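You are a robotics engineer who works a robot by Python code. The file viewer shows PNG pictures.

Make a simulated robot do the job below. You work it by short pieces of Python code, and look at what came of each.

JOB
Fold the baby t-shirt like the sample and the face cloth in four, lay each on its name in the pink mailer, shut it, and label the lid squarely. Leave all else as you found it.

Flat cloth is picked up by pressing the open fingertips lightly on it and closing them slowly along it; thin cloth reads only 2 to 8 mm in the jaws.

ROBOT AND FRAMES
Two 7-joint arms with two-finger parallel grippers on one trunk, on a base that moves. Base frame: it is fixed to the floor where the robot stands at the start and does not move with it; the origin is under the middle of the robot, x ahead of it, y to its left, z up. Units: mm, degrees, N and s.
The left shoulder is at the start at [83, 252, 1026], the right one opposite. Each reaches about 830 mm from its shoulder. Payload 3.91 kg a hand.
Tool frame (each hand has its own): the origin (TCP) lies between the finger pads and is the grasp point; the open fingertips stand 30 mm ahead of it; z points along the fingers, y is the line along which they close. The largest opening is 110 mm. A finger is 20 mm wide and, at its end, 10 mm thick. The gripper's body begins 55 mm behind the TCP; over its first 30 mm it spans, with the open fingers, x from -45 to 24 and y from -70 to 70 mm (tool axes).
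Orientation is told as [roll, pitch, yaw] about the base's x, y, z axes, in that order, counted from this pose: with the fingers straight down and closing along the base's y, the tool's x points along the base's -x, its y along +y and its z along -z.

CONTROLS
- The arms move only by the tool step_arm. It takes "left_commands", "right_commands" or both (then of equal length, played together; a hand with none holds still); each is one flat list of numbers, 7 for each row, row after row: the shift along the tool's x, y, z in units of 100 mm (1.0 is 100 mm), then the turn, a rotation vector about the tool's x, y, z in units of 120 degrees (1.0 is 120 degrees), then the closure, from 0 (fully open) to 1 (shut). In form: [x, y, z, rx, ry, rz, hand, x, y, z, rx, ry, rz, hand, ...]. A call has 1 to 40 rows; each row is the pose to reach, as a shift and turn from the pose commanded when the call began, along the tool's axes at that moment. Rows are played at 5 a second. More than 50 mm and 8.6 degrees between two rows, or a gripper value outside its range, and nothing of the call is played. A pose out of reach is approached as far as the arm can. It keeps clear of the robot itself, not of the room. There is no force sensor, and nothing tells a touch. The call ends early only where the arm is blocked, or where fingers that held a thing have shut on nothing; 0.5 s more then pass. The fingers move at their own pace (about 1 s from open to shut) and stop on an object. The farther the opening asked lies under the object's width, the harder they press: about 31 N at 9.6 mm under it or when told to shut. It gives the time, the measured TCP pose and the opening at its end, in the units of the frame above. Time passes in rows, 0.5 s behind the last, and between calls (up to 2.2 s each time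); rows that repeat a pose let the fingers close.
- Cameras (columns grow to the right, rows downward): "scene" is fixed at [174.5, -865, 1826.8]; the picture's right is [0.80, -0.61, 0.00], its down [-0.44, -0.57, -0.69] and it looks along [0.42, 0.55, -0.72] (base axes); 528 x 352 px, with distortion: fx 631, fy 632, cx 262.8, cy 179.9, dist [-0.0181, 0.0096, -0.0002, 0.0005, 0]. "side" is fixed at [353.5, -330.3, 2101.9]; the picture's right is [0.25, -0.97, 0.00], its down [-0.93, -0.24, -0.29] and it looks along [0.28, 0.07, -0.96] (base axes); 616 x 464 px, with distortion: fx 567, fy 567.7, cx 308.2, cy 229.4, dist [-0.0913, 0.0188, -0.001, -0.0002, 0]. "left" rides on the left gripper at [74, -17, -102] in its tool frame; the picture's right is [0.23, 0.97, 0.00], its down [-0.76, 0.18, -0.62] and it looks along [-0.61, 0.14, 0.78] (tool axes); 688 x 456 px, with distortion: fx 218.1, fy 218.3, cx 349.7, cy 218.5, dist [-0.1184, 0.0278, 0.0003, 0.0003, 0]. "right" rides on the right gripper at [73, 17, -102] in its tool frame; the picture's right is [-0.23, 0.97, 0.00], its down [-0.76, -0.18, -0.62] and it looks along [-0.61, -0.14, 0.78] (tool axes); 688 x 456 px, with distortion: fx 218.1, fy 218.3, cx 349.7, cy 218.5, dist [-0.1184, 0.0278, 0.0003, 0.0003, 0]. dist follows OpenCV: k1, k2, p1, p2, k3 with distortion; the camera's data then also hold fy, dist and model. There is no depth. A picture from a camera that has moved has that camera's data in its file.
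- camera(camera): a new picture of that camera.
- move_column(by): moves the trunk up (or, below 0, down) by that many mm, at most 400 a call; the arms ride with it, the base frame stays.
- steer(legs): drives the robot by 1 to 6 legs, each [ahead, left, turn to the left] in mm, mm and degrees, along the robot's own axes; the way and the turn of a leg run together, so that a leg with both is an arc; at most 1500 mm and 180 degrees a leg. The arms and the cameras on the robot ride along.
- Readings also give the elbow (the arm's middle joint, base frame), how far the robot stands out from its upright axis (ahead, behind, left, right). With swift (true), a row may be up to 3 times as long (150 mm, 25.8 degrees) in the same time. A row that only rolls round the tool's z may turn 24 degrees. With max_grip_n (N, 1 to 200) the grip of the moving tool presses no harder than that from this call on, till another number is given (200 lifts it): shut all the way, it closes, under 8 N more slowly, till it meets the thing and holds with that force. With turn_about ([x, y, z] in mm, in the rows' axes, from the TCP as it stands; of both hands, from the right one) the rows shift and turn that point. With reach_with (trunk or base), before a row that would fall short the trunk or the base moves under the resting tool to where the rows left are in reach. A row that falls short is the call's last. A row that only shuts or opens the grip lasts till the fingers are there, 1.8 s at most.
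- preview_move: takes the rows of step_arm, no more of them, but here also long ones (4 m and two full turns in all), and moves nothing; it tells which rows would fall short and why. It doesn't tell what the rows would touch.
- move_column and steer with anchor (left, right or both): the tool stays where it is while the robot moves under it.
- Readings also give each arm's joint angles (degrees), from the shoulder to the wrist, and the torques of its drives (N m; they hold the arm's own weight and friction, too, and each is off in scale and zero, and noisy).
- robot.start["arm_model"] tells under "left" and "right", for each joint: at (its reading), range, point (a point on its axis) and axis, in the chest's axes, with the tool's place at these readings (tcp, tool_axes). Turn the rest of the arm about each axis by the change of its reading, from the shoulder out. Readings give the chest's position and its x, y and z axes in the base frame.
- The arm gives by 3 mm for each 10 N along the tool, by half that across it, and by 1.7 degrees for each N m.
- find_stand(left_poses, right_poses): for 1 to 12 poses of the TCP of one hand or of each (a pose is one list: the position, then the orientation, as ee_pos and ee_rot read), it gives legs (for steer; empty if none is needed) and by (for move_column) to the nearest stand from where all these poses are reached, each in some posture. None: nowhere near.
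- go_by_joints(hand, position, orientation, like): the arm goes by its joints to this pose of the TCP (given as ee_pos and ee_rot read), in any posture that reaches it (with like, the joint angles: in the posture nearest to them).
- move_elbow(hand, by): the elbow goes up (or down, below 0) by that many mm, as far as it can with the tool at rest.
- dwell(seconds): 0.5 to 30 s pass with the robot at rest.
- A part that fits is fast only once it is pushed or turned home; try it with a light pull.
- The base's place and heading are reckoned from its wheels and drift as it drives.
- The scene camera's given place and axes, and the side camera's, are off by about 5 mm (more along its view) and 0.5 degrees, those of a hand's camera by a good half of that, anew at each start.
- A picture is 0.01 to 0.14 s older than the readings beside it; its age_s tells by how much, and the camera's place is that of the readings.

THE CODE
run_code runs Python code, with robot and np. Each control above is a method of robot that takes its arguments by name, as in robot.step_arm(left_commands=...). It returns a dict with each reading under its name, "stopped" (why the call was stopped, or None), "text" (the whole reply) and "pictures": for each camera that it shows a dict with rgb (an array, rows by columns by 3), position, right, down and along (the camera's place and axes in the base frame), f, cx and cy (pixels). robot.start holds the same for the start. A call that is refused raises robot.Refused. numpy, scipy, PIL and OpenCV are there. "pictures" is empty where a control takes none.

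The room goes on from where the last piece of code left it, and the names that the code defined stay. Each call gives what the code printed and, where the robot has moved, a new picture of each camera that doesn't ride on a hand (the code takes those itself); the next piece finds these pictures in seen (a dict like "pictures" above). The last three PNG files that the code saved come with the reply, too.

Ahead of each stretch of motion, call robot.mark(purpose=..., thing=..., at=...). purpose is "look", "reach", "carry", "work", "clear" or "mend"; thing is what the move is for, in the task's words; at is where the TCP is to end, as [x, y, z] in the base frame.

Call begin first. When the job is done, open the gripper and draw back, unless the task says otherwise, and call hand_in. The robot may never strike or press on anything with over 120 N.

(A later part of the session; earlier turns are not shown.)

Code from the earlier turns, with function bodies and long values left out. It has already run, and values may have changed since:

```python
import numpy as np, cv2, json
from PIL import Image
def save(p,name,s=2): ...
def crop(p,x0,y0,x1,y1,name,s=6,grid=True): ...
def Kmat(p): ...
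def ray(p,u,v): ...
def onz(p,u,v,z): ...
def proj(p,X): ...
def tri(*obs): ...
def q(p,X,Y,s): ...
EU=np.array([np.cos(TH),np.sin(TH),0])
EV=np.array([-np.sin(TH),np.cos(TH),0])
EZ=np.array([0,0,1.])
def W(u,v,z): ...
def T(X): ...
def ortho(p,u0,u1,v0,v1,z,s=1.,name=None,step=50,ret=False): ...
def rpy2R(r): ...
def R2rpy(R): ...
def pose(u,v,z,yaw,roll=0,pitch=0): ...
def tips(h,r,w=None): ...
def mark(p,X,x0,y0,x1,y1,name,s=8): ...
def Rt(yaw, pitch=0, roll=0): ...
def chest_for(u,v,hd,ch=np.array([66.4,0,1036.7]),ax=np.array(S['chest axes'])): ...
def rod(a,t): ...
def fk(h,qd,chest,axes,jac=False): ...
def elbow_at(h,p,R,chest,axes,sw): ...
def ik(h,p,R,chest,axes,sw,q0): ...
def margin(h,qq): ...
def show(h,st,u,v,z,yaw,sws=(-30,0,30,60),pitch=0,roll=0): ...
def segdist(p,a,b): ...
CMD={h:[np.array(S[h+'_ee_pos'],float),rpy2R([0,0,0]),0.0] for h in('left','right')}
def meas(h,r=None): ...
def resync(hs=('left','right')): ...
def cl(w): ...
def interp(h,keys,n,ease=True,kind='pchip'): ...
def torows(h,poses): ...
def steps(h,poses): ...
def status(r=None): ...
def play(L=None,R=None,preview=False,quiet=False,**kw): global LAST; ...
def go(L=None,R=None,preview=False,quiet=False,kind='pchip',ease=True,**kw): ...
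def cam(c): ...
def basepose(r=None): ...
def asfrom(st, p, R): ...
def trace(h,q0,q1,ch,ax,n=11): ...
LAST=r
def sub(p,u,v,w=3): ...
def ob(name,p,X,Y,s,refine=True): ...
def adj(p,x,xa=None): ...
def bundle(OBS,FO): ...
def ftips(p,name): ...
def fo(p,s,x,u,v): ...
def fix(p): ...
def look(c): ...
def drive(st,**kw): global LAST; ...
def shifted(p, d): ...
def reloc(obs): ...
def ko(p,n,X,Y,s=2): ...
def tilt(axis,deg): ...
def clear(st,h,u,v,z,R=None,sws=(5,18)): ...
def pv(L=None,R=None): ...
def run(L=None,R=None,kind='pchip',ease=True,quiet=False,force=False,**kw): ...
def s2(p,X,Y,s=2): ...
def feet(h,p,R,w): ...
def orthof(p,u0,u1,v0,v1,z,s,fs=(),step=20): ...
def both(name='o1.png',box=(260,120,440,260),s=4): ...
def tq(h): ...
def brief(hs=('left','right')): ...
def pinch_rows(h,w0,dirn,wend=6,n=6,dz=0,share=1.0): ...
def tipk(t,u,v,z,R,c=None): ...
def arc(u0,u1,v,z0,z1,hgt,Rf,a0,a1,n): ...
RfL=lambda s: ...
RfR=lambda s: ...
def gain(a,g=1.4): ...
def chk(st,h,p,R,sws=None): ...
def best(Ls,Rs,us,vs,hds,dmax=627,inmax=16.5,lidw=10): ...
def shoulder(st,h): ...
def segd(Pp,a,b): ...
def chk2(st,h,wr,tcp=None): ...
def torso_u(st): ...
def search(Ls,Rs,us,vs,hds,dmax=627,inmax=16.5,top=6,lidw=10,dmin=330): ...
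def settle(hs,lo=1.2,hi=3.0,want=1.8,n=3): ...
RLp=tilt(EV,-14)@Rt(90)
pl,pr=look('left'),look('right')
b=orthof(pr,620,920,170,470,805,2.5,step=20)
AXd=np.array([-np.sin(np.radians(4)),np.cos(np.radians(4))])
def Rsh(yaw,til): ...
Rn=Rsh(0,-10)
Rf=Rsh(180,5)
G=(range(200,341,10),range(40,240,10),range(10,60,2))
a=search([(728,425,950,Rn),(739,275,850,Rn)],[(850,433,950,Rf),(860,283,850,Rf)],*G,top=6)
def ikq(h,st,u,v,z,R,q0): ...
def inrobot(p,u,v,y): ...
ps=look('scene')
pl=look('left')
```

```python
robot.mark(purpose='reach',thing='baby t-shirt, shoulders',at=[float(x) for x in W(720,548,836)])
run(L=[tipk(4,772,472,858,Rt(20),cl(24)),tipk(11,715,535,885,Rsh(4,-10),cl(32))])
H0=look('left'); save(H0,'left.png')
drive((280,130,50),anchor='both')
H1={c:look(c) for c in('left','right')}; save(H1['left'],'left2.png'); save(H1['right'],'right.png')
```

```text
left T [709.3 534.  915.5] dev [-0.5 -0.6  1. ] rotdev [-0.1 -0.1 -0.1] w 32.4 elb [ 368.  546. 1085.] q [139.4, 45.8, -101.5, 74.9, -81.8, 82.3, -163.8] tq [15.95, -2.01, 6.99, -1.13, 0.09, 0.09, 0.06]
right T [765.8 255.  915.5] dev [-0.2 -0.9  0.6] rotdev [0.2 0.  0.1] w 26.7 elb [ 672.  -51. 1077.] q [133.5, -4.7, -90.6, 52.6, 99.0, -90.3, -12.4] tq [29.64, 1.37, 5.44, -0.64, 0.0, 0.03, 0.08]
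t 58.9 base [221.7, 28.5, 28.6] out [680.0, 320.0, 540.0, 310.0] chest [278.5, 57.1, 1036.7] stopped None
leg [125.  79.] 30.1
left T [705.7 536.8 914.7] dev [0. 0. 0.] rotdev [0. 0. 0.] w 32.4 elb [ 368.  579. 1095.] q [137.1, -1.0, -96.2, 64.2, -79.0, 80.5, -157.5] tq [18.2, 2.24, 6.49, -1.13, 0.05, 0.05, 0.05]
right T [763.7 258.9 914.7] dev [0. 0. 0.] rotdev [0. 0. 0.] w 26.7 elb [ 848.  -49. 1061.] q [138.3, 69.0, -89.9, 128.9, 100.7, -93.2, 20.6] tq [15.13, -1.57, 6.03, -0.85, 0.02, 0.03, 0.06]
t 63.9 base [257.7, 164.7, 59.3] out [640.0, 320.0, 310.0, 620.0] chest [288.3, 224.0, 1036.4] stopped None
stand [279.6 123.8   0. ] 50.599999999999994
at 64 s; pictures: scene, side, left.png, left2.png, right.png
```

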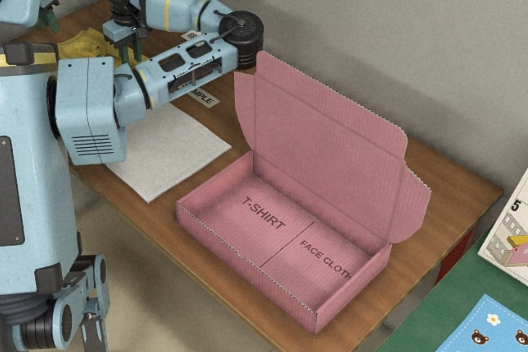

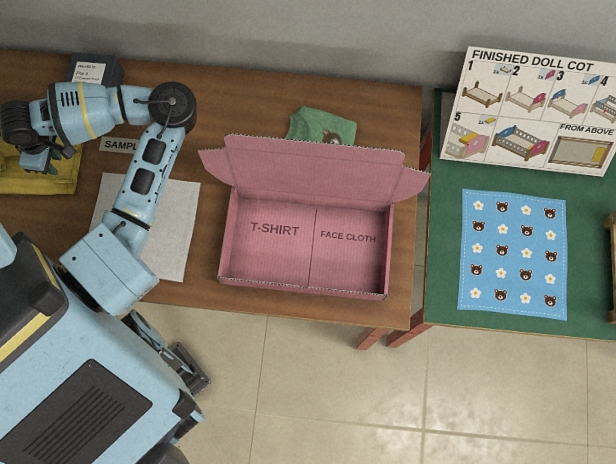

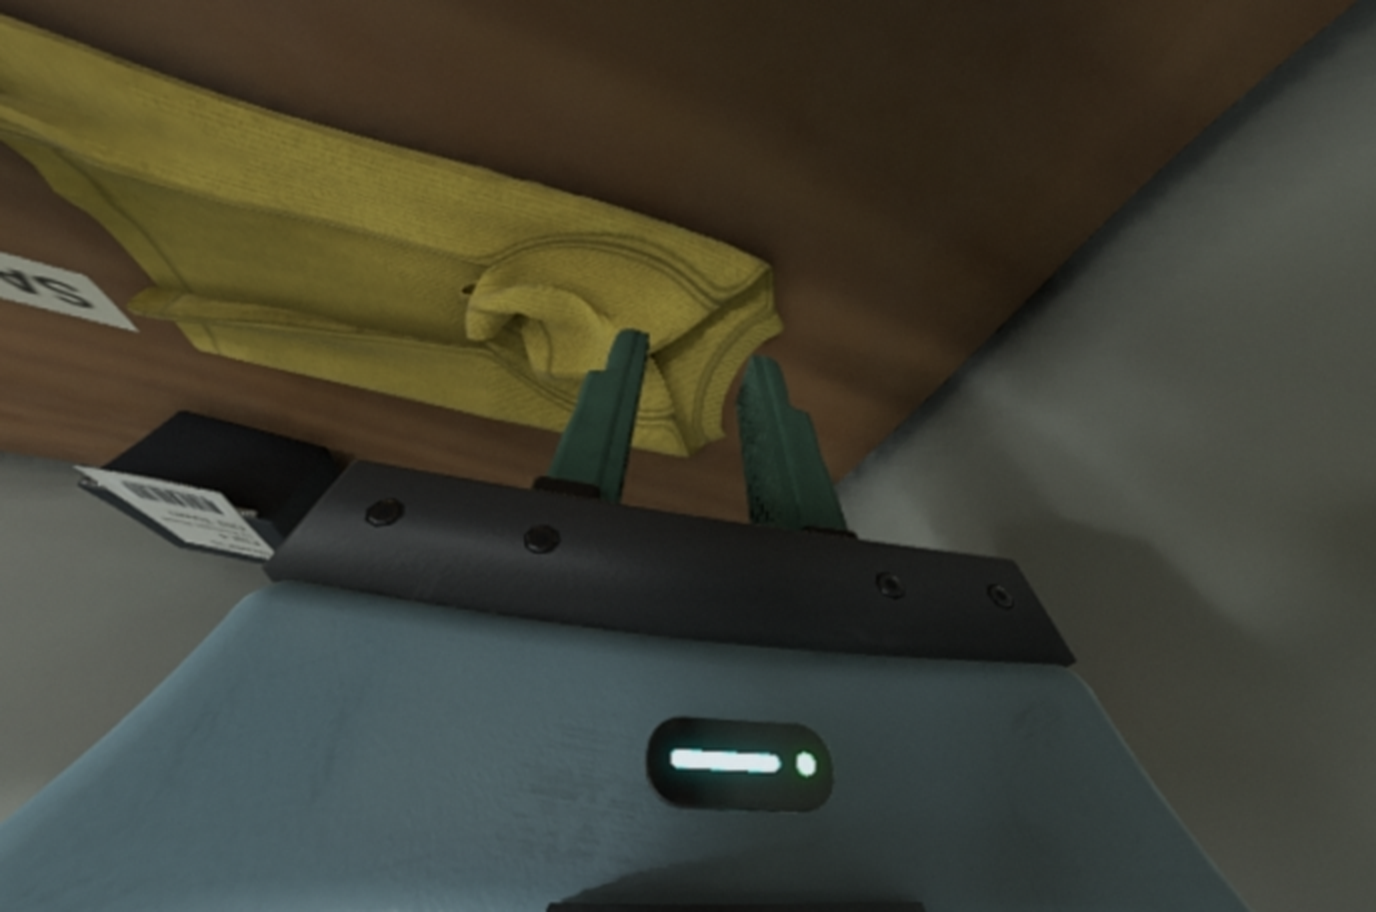

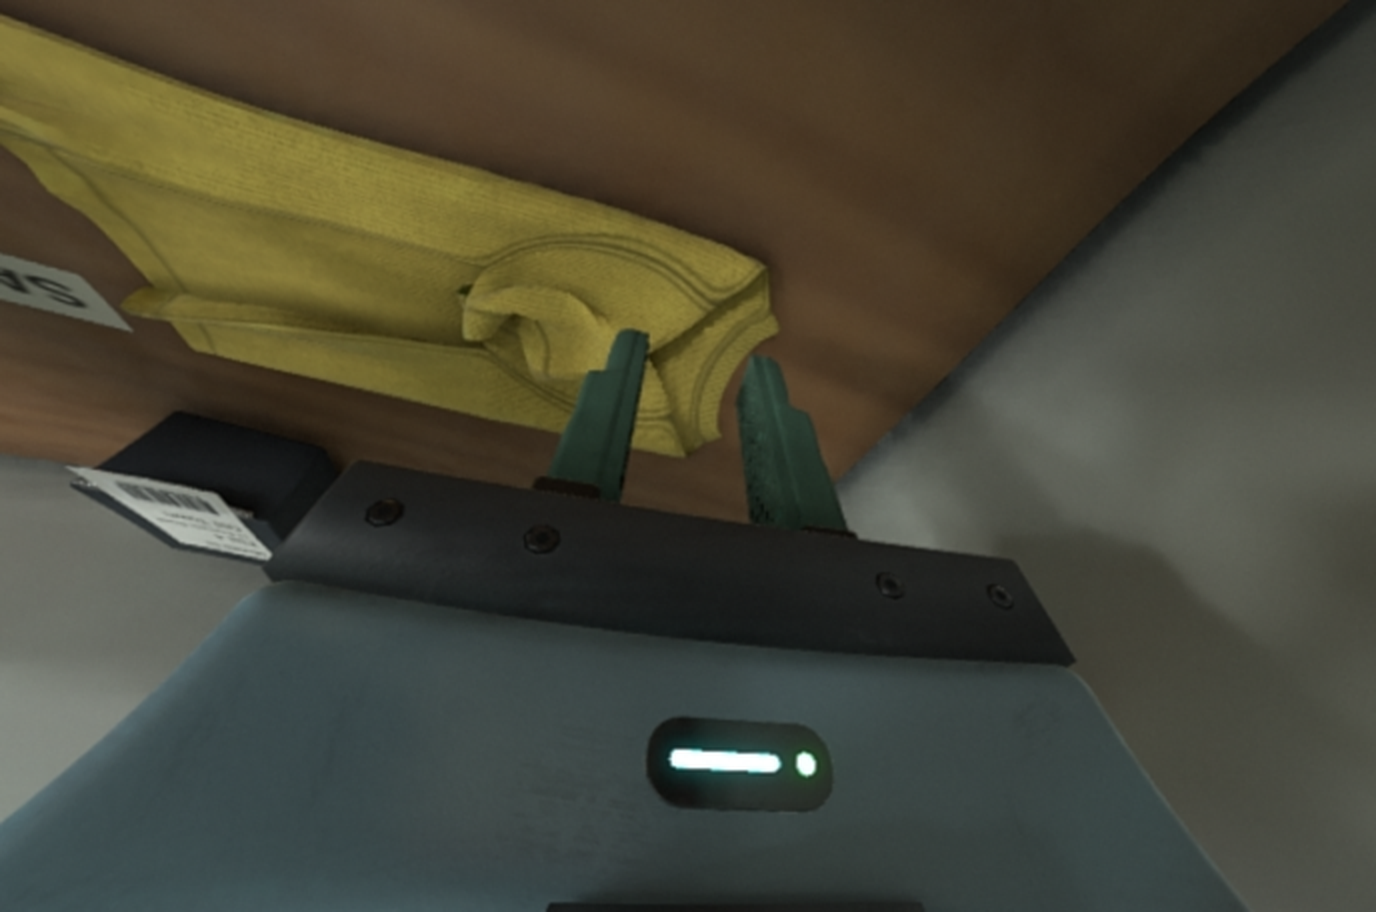

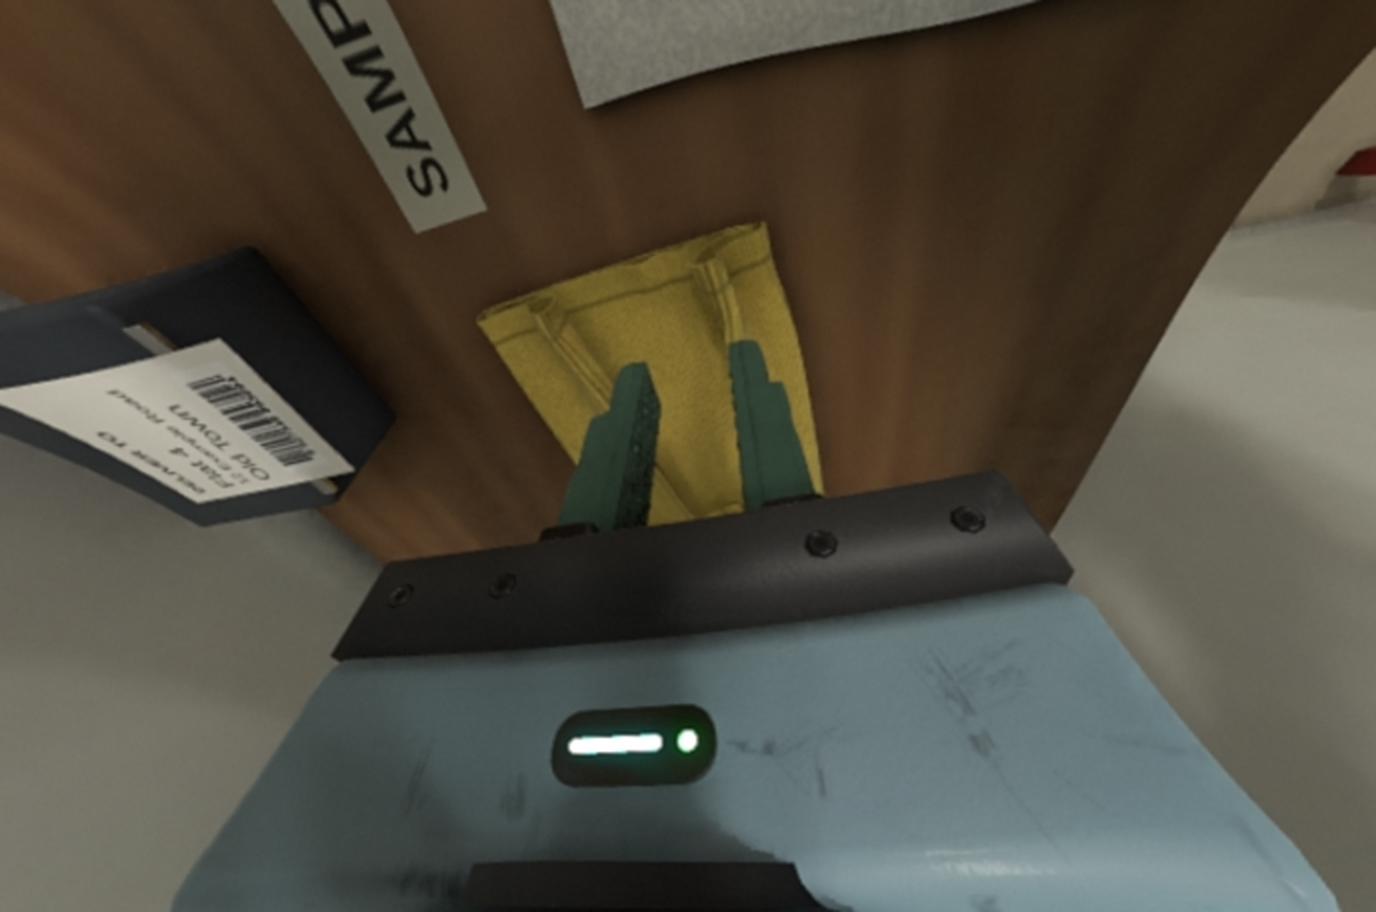

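```python
Rn=Rsh(0,-10); Rf=Rsh(180,5)
run(L=[tipk(10,712,540,865,Rsh(2,-12),cl(32)),tipk(18,718,548,838,Rn,cl(32))],
    R=[tipk(9,850,410,895,tilt(EV,4)@Rt(140),cl(32)),tipk(18,840,555,838,Rf,cl(32))])
pl,pr=look('left'),look('right'); save(pl,'left.png');save(pr,'right.png')
def feet_at(h,z):
    p,R=meas(h); return feet(h,p,R,LAST[h+'_width'])
a=orthof(pl,680,880,460,620,805,4.4,feet_at('left',0)); b=orthof(pr,680,880,460,620,805,4.4,feet_at('right',0))
Image.fromarray(gain(np.hstack([a,b]),1.3)).save('o1.png')
```

```text
left T [711.9 547.4 868.1] dev [-0.9 -0.2  0.6] rotdev [-0.2 -0.1  0.2] w 32.4 elb [ 372.  580. 1068.] q [132.4, -1.5, -98.0, 62.0, -81.7, 76.9, -163.5] tq [17.82, 1.75, 6.35, -0.74, 0.0, -0.04, 0.05]
right T [841.7 555.5 867.5] dev [-0.9  0.3 -0.4] rotdev [-0.1  0.1  0. ] w 32.7 elb [ 764.  264. 1039.] q [126.6, 11.6, -87.8, 38.4, 94.1, -94.8, -106.1] tq [32.25, 0.65, 4.51, 0.71, 0.1, 0.05, 0.06]
t 67.9 base [257.7, 164.8, 59.3] out [760.0, 320.0, 310.0, 360.0] chest [288.1, 224.0, 1036.5] stopped None
at 68 s; pictures: scene, side, left.png, right.png, o1.png
```

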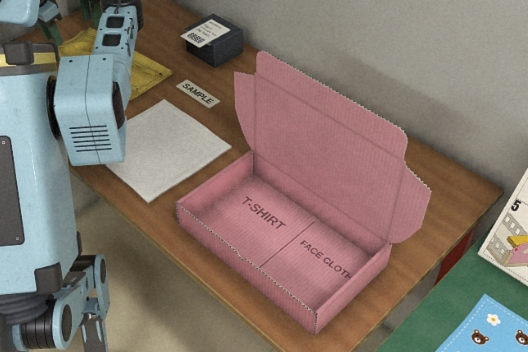

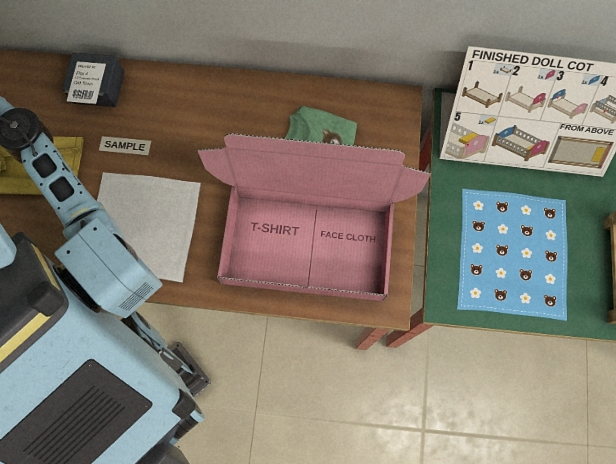

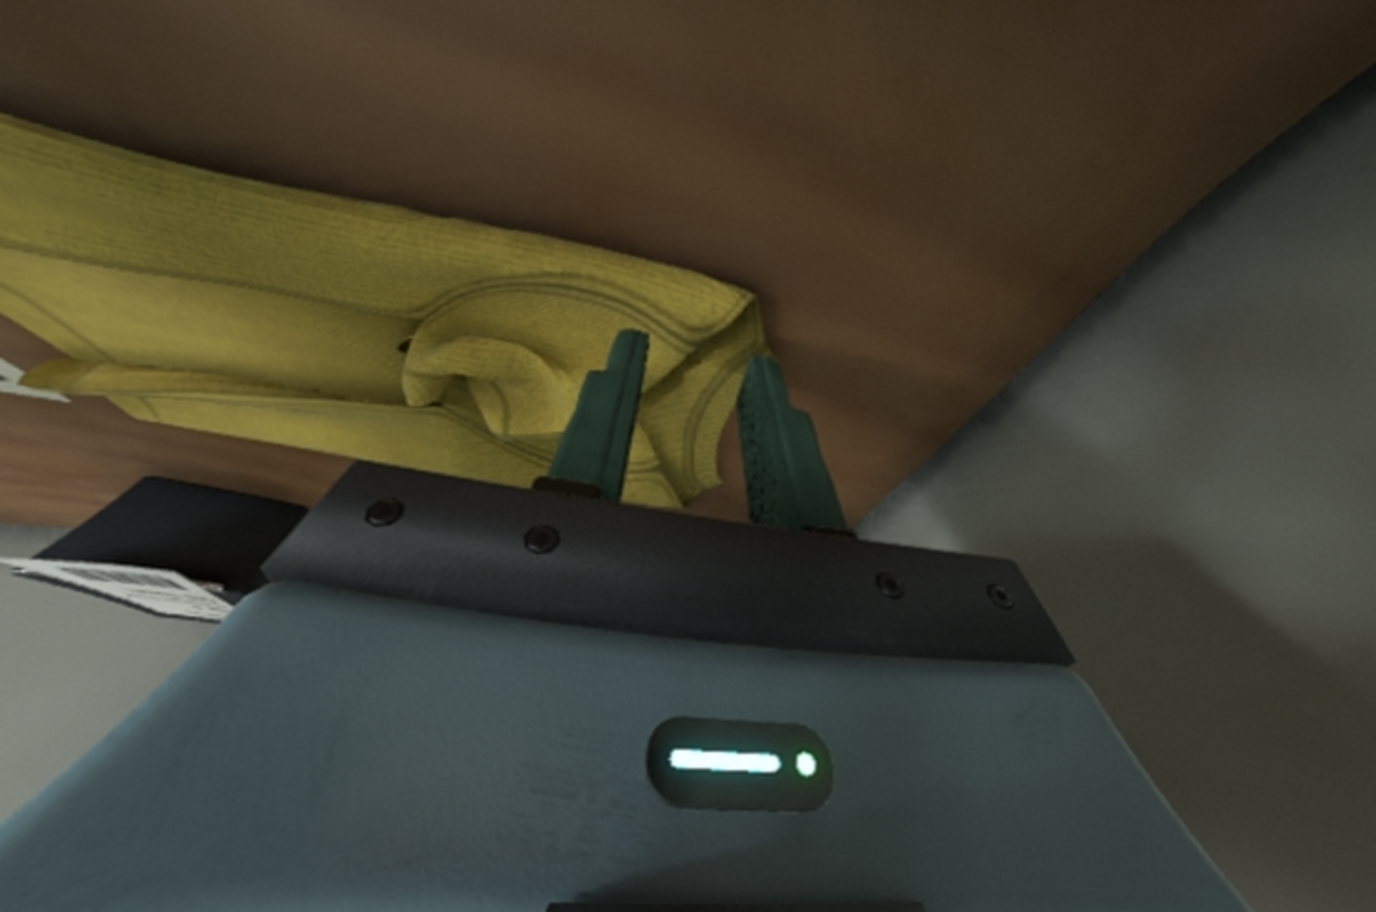

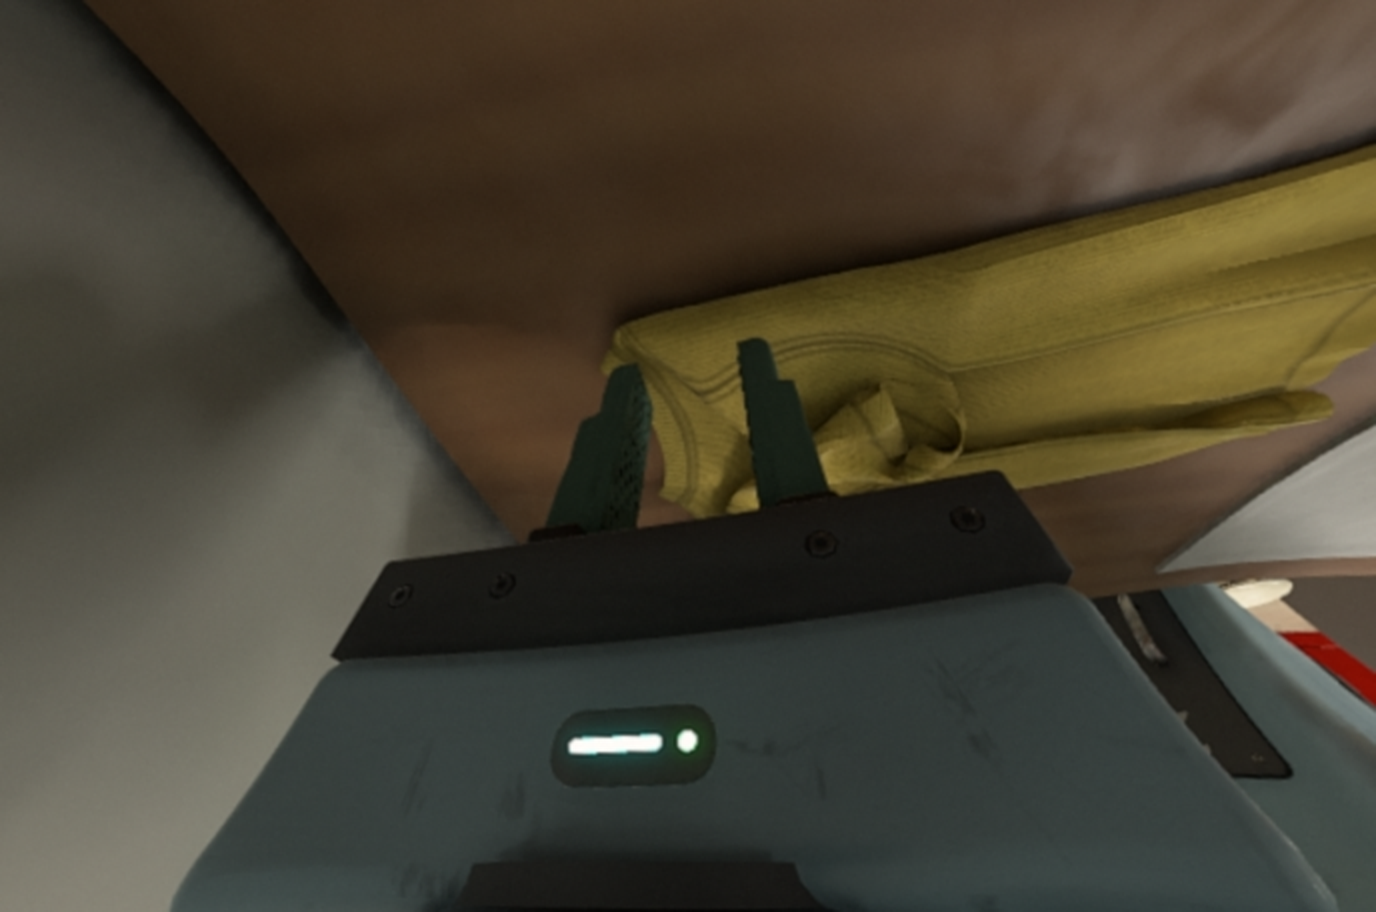

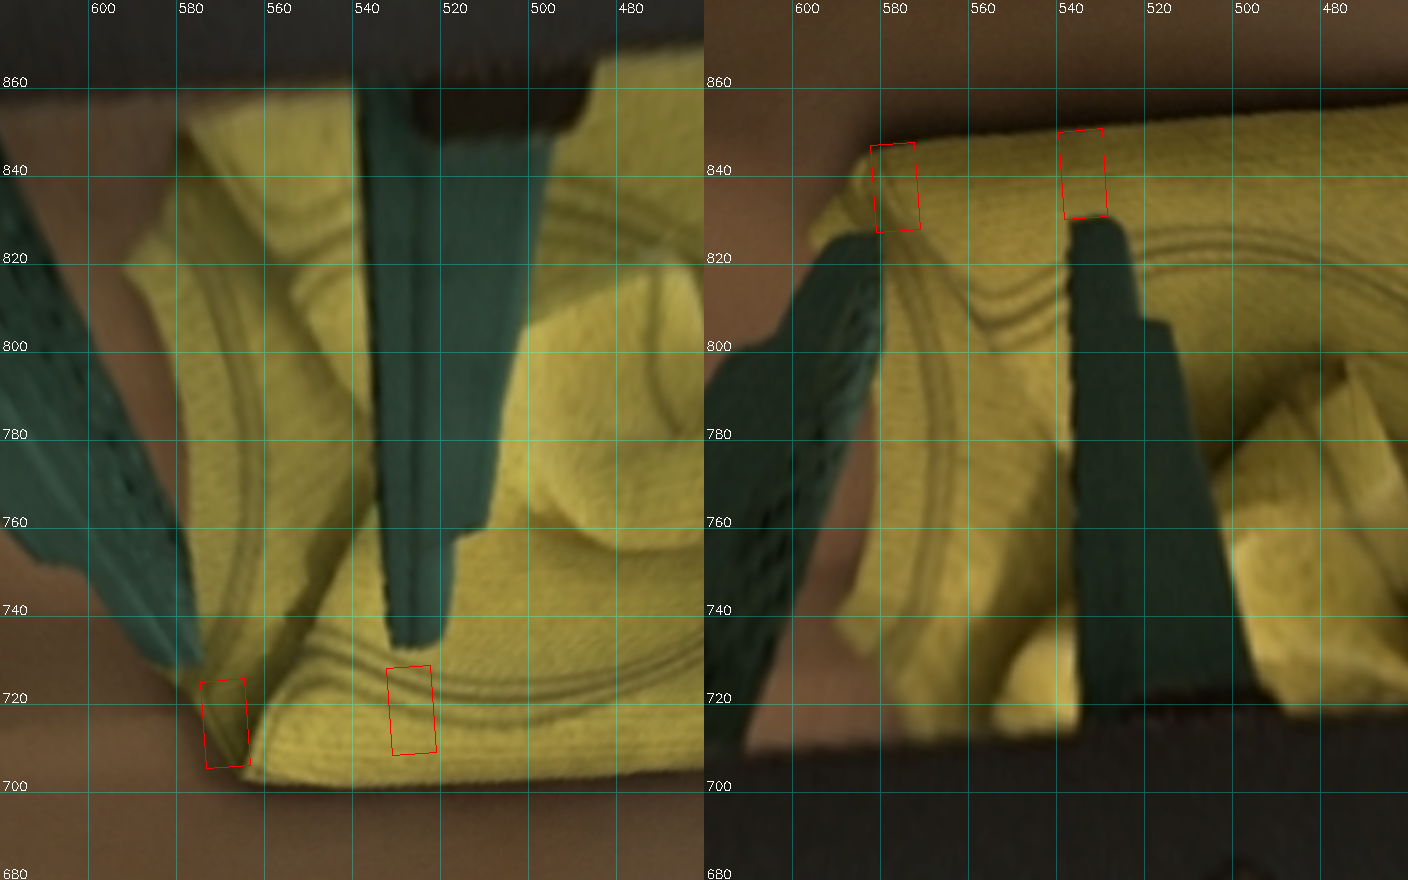

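```python
AXv=tilt(EZ,4)@EV; AXu=tilt(EZ,4)@EU
Rn=tilt(AXu,-3)@Rsh(0,-9); Rf=tilt(AXu,-2)@Rsh(180,5); print(T(Rn[:,2]*100),T(Rf[:,2]*100))
run(L=[tipk(4,721,546,814,Rn),tipk(7,721,546,803.5,Rn)],R=[tipk(4,835,553,812,Rf),tipk(7,835,553,801.5,Rf)])
settle(('left','right'),lo=1.7,hi=3.6,want=2.4)
both(box=(260,110,440,250));
```

```text
[ 16.   -4.1 -98.6] [ -8.5  -4.1 -99.6]
left T [715.2 546.8 834. ] dev [-1.  -0.4  0.9] rotdev [ 0.1 -0.1 -0.1] w 32.4 elb [ 378.  577. 1044.] q [128.4, -2.5, -98.3, 58.7, -81.4, 75.3, -166.0] tq [17.46, 0.73, 5.83, -0.59, 0.12, 0.11, 0.01]
right T [837.3 554.2 833. ] dev [-0.2  0.   1.6] rotdev [ 0.2 -0.1 -0.1] w 32.4 elb [ 761.  267. 1025.] q [124.4, 10.9, -91.1, 38.4, 95.1, -92.4, -105.6] tq [30.04, 0.78, 3.66, 0.78, 0.06, 0.04, 0.09]
t 69.8 base [257.7, 164.8, 59.3] out [750.0, 320.0, 310.0, 350.0] chest [288.0, 223.7, 1036.2] stopped None
l cmd 831.6 dev [-0.1  0.   1.8] tq [16.8  0.8  5.3 -0.8  0.   0.1] w 32.4 | r cmd 830.6 dev [-0.5  0.1  2.3] tq [29.9  0.8  3.6  0.4  0.1 -0.1] w 29.7
at 71 s; pictures: scene, side, o1.png
```

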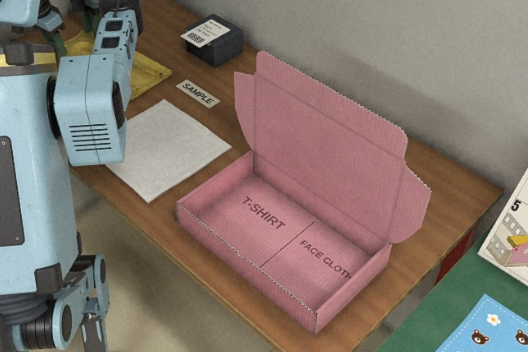

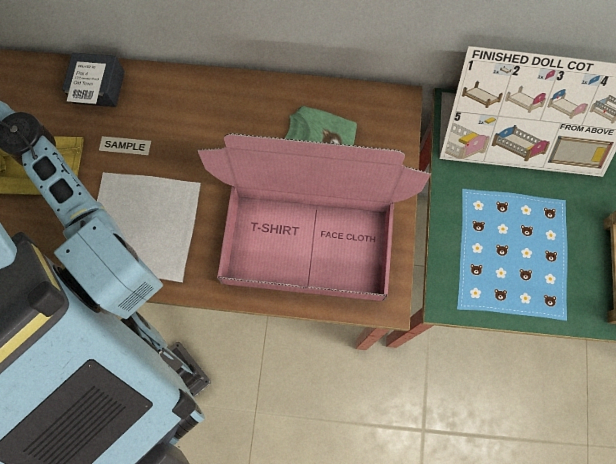

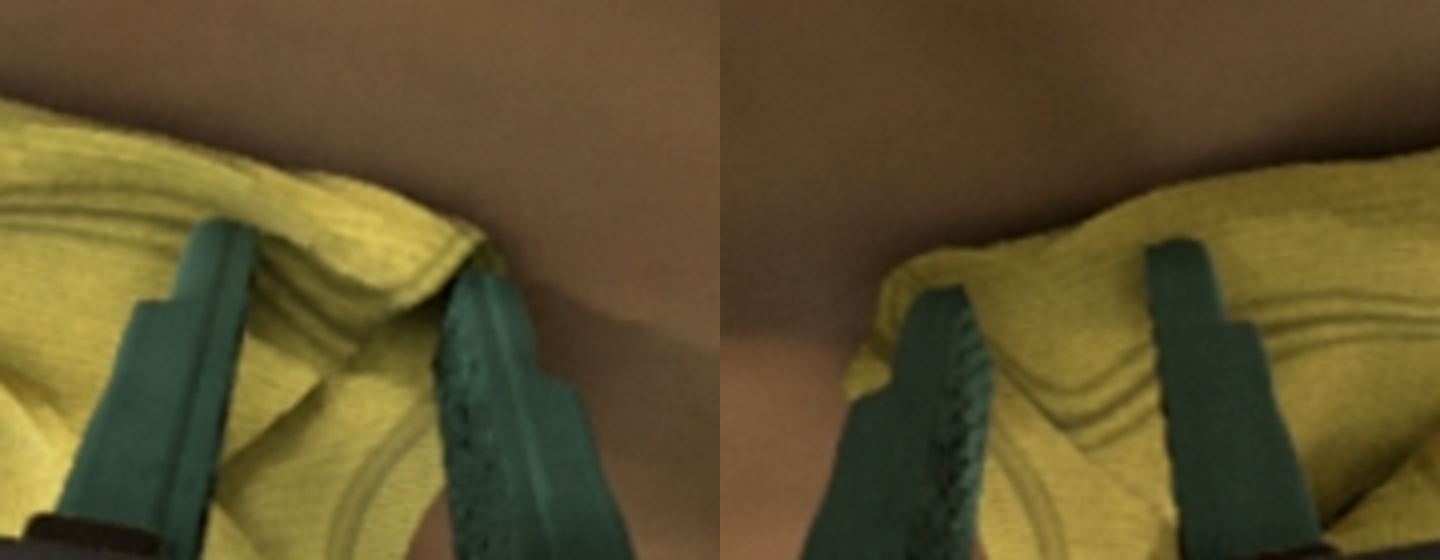

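```python
robot.mark(purpose='work',thing='baby t-shirt: fold in half, collar over to the hem',at=[float(x) for x in W(740,285,850)])
play(pinch_rows('left',32,-AXv,n=5,wend=7,dz=-0.4)[:-1],pinch_rows('right',30,-AXv,n=5,wend=7)[:-1])
both(box=(260,110,440,250));
```

```text
left T [716.7 533.9 833.4] dev [-0.4 -0.9  2.2] rotdev [ 0.1 -0.3 -0.1] w 3.5 elb [ 380.  576. 1044.] q [128.5, -2.9, -98.3, 60.3, -81.9, 74.9, -164.0] tq [15.96, 1.18, 4.92, -0.57, 0.0, 0.26, 0.01]
right T [837.3 542.6 833.2] dev [-1.  -0.2  2.6] rotdev [0.2 0.1 0.2] w 3.8 elb [ 775.  252. 1024.] q [124.3, 14.4, -90.7, 44.4, 95.1, -92.5, -103.4] tq [29.6, 0.53, 3.92, 0.48, 0.02, -0.02, 0.09]
t 77.2 base [257.7, 164.8, 59.3] out [750.0, 320.0, 310.0, 370.0] chest [287.9, 223.5, 1036.2] stopped None
at 77 s; pictures: scene, side, o1.png
```

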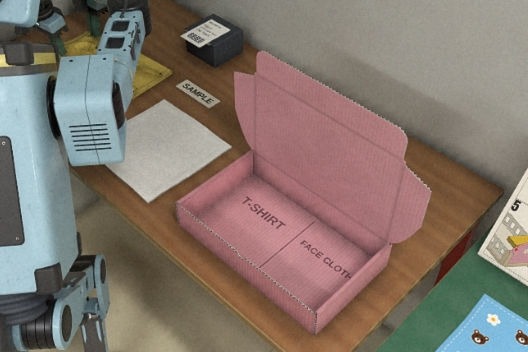

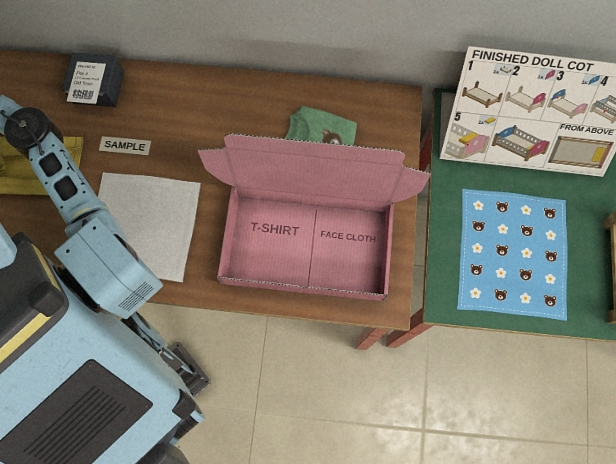

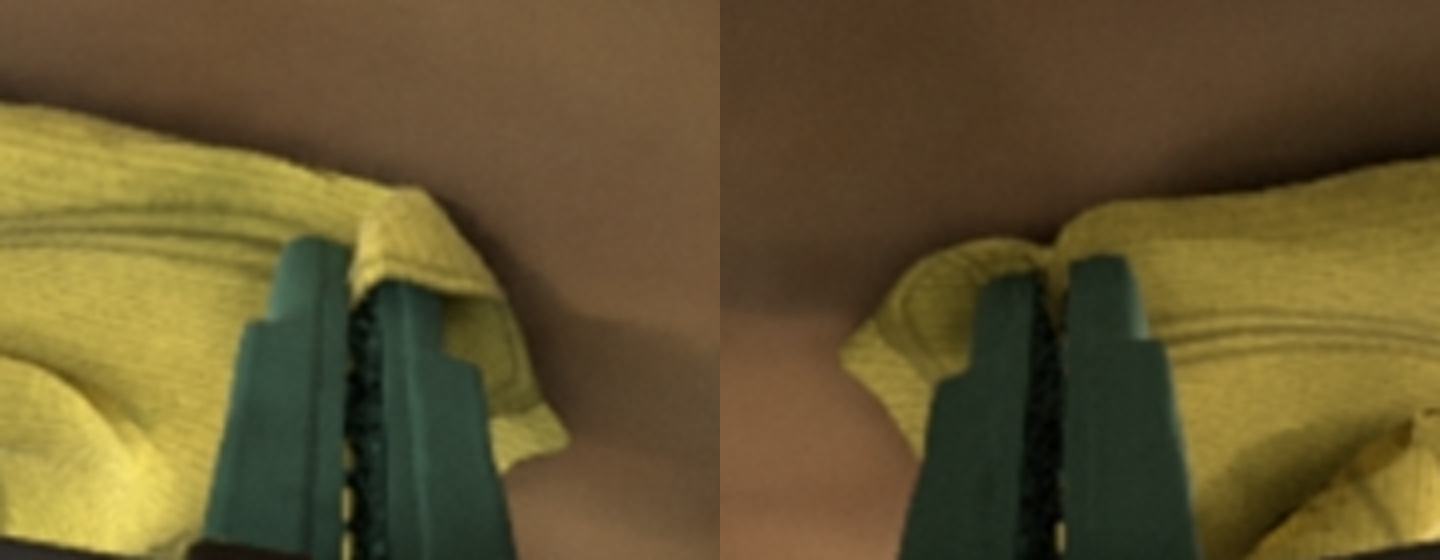

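```python
tipL0=T(meas('left')[0]+30*meas('left')[1][:,2]); tipR0=T(meas('right')[0]+30*meas('right')[1][:,2]); print(tipL0,tipR0)
def halfpose(h,a,pend=45,travel=238,hgt=104,z1=822):
    t0=tipL0 if h=='left' else tipR0; Rb=Rn if h=='left' else Rf
    f=(1-np.cos(np.radians(a)))/2; R=tilt(AXu,(pend+3)*a/180)@Rb
    tip=W(*t0)-AXv*travel*f+EZ*((z1-t0[2])*f+hgt*np.sin(np.radians(a)))
    return tip-30*R[:,2],R
def tp(h,a,**k): p,R=halfpose(h,a,**k); return (*T(p),R)
cur=(279.6,123.8,50.6)
for a in (0,40,50,60,70,80):
    print(a,[np.round(chk2(cur,h,T(halfpose(h,a)[0]-190*halfpose(h,a)[1][:,2]))[:4]).tolist() for h in('left','right')])
G=(range(140,341,10),range(60,300,10),range(0,50,2))
for pend in (30,45):
  for a0 in (60,75,90):
    print(pend,a0); search([tp('left',a,pend=pend) for a in(a0,120,180)],[tp('right',a,pend=pend) for a in(a0,120,180)],*G,top=1)
```

```text
[721.7 532.7 803.8] [834.7 541.5 803.3]
0 [[582.0, 120.0, 666.0, 8.0], [616.0, 443.0, 268.0, -9.0]]
40 [[571.0, 141.0, 598.0, 12.0], [566.0, 519.0, 237.0, -24.0]]
50 [[570.0, 151.0, 574.0, 13.0], [549.0, 545.0, 224.0, -28.0]]
60 [[569.0, 163.0, 548.0, 16.0], [531.0, 572.0, 209.0, -33.0]]
70 [[569.0, 177.0, 521.0, 18.0], [512.0, 600.0, 192.0, -38.0]]
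80 [[570.0, 193.0, 492.0, 22.0], [492.0, 630.0, 173.0, -43.0]]
30 60
(37, (310, 120, 30), [[451, 62, 567, -21], [468, 156, 409, 0], [496, 236, 309, 16], [623, 534, 214, 11], [510, 711, 96, -22], [447, 807, 27, -40]])
n 74
30 75
(42, (270, 180, 20), [[448, 48, 530, -18], [480, 139, 409, 0], [520, 229, 309, 16], [622, 553, 248, 11], [548, 692, 125, -14], [496, 787, 32, -31]])
n 369
30 90
(76, (240, 200, 16), [[472, 76, 490, -12], [498, 140, 409, 0], [540, 233, 309, 16], [624, 573, 252, 9], [580, 670, 155, -8], [533, 766, 67, -25]])
n 895
45 60
n 0
45 75
(42, (310, 60, 30), [[456, 125, 506, -21], [463, 198, 373, -3], [495, 286, 265, 15], [625, 594, 170, 11], [527, 745, 55, -18], [461, 850, 32, -37]])
n 142
45 90
(72, (260, 220, 8), [[431, 72, 462, -18], [469, 150, 373, -3], [534, 262, 265, 16], [616, 600, 229, 12], [572, 699, 130, -5], [533, 795, 62, -22]])
n 586
at 77 s; pictures: none, as the robot has not moved
```

```python
G=(range(140,341,10),range(60,300,10),range(-10,50,2))
for a1 in (110,120):
    search([tp('left',a) for a in(60,a1)],[tp('right',a) for a in(60,a1)],*G,top=2)
    search([tp('left',a) for a in(a1,150,180)],[tp('right',a) for a in(a1,150,180)],*G,top=2)
def halfrows(h,a0,a1,n,**k):
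    out=[]
    for i in range(1,n+1):
        s=i/n; s=0.5*(s+(3*s*s-2*s**3)); out.append((*halfpose(h,a0+(a1-a0)*s,**k),1.0))
    return out
PL,PR=halfrows('left',0,60,8),halfrows('right',0,60,8)
t=robot.preview_move(left_commands=torows('left',PL),right_commands=torows('right',PR))['text']; print(t)
if t.startswith('every'): play(PL,PR)
pl,pr=look('left'),look('right'); save(pl,'left.png');save(pr,'right.png')
```

```text
(117, (240, 130, 34), [[535, 117, 548, -2], [555, 211, 402, 16], [626, 536, 251, 1], [534, 705, 111, -30]])
(115, (250, 120, 34), [[526, 115, 548, -5], [543, 207, 402, 13], [627, 538, 243, 3], [532, 708, 106, -28]])
n 1162
(124, (230, 250, 2), [[470, 124, 402, -10], [523, 219, 302, 7], [552, 264, 265, 15], [624, 616, 232, 11], [587, 720, 142, -7], [581, 749, 123, -12]])
(122, (230, 240, 4), [[474, 127, 402, -8], [525, 222, 302, 8], [553, 266, 265, 16], [619, 627, 218, 9], [581, 729, 131, -9], [574, 758, 112, -14]])
n 1544
(91, (260, 140, 32), [[506, 91, 548, -7], [537, 210, 373, 16], [614, 547, 236, 0], [505, 737, 81, -34]])
(90, (260, 130, 32), [[506, 96, 548, -9], [534, 212, 373, 15], [622, 543, 238, 3], [510, 737, 80, -32]])
n 851
(150, (220, 260, 0), [[489, 150, 373, -6], [528, 220, 302, 6], [557, 265, 265, 14], [626, 625, 232, 11], [603, 700, 168, -2], [597, 729, 145, -7]])
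(150, (220, 270, 0), [[494, 150, 373, -4], [535, 220, 302, 8], [564, 265, 265, 16], [623, 628, 229, 8], [600, 699, 168, -4], [595, 727, 147, -9]])
n 2000
every row is in reach
left T [721.2 466.1 927.6] dev [-0.4 -0.3  0.3] rotdev [-0.   0.3  0. ] w 2.4 elb [ 407.  532. 1092.] q [136.2, -11.6, -90.4, 65.1, -93.8, 91.1, -151.2] tq [15.95, 2.16, 6.71, -1.33, -0.24, 0.27, -0.05]
right T [841.  475.1 927. ] dev [-1.  0.  0.] rotdev [ 0.   0.2 -0. ] w 1.9 elb [ 843.  127. 1055.] q [129.5, 38.8, -83.5, 79.8, 97.9, -86.4, -92.1] tq [28.99, -0.38, 7.13, -0.02, 0.12, 0.18, 0.08]
t 79.7 base [257.7, 164.7, 59.3] out [680.0, 320.0, 320.0, 510.0] chest [288.0, 223.8, 1037.3] stopped None
at 80 s; pictures: scene, side, left.png, right.png
```

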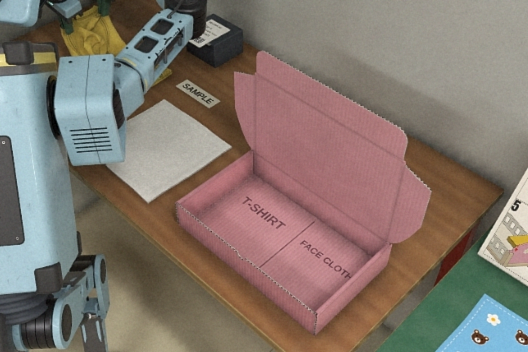

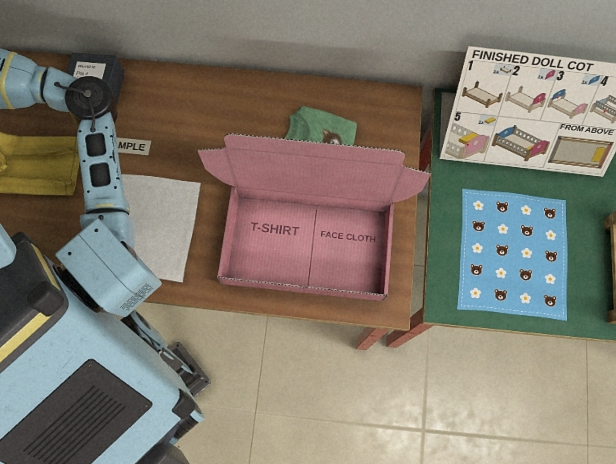

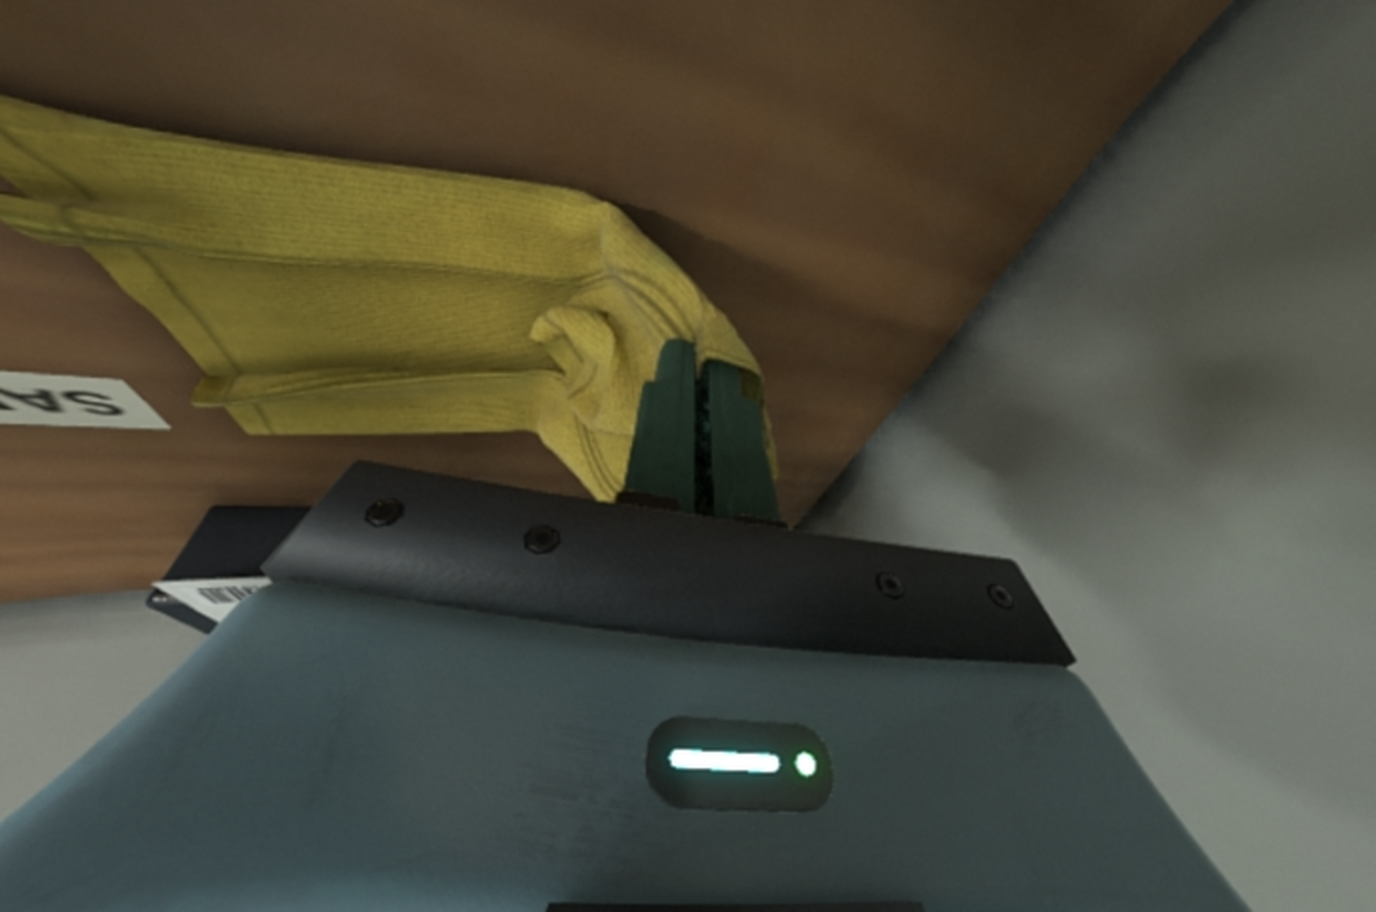

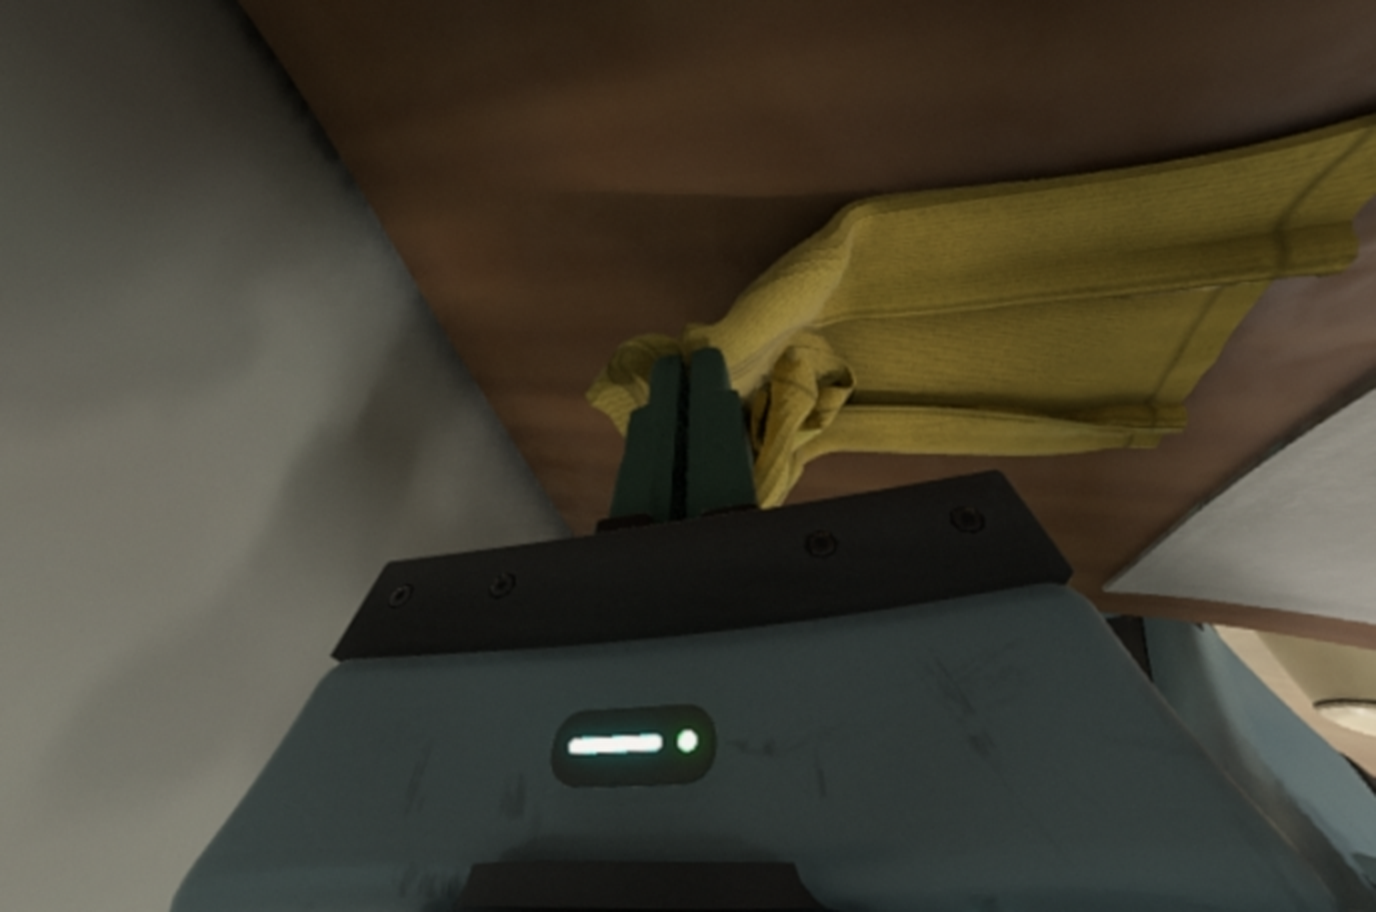

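```python
def anchored(st):
    old={h:[CMD[h][0].copy(),CMD[h][1].copy()] for h in CMD}
    drive(st,anchor='both')
    print('moved',{h:(T(CMD[h][0])-T(old[h][0])).round(1) for h in CMD})
anchored((248,132,33))
PL,PR=halfrows('left',60,114,7),halfrows('right',60,114,7)
t=robot.preview_move(left_commands=torows('left',PL),right_commands=torows('right',PR))['text']; print(t)
if t.startswith('every'): play(PL,PR)
pl,pr=look('left'),look('right'); save(pl,'left.png');save(pr,'right.png')
crop(look('side'),0,80,130,230,'c1.png',6)
```

```text
leg [-18.  27.] -17.6
left T [720.3 467.9 927.9] dev [0. 0. 0.] rotdev [0. 0. 0.] w 2.4 elb [ 436.  591. 1092.] q [136.6, 9.5, -91.6, 81.1, -93.9, 94.3, -139.5] tq [16.66, 1.18, 7.05, -1.09, -0.18, 0.24, 0.01]
right T [840.8 477.3 927.2] dev [0. 0. 0.] rotdev [0. 0. 0.] w 1.9 elb [ 726.  159. 1061.] q [130.4, 3.7, -82.7, 39.9, 98.1, -88.5, -114.3] tq [32.27, 1.76, 4.56, 0.66, 0.08, 0.4, 0.15]
t 83.2 base [223.3, 171.4, 42.1] out [760.0, 320.0, 340.0, 320.0] chest [271.8, 215.0, 1034.5] stopped None
stand [246.7 135.7   0. ] 33.400000000000006
moved {'left': array([-1.3,  1.5,  0.6]), 'right': array([-1.2,  2.2,  0.2])}
every row is in reach
left T [729.8 351.7 937.4] dev [ 0.2 -0.1 -0.5] rotdev [-0.   0.1 -0. ] w 2.4 elb [ 491.  484. 1092.] q [136.6, -11.3, -90.1, 73.0, -101.8, 107.6, -131.2] tq [15.68, 3.06, 6.26, -0.82, -0.22, 0.38, 0.05]
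right T [849.6 360.4 938.5] dev [-0.4 -0.1  0.7] rotdev [-0.  -0.2 -0.2] w 1.9 elb [ 787.  -16. 1032.] q [124.6, 35.7, -76.1, 82.1, 99.9, -77.7, -105.6] tq [27.66, 0.65, 7.12, 0.72, 0.14, 0.53, 0.04]
t 85.6 base [223.3, 171.4, 42.1] out [690.0, 320.0, 320.0, 500.0] chest [271.9, 215.1, 1035.4] stopped None
at 86 s; pictures: scene, side, left.png, right.png, c1.png
```

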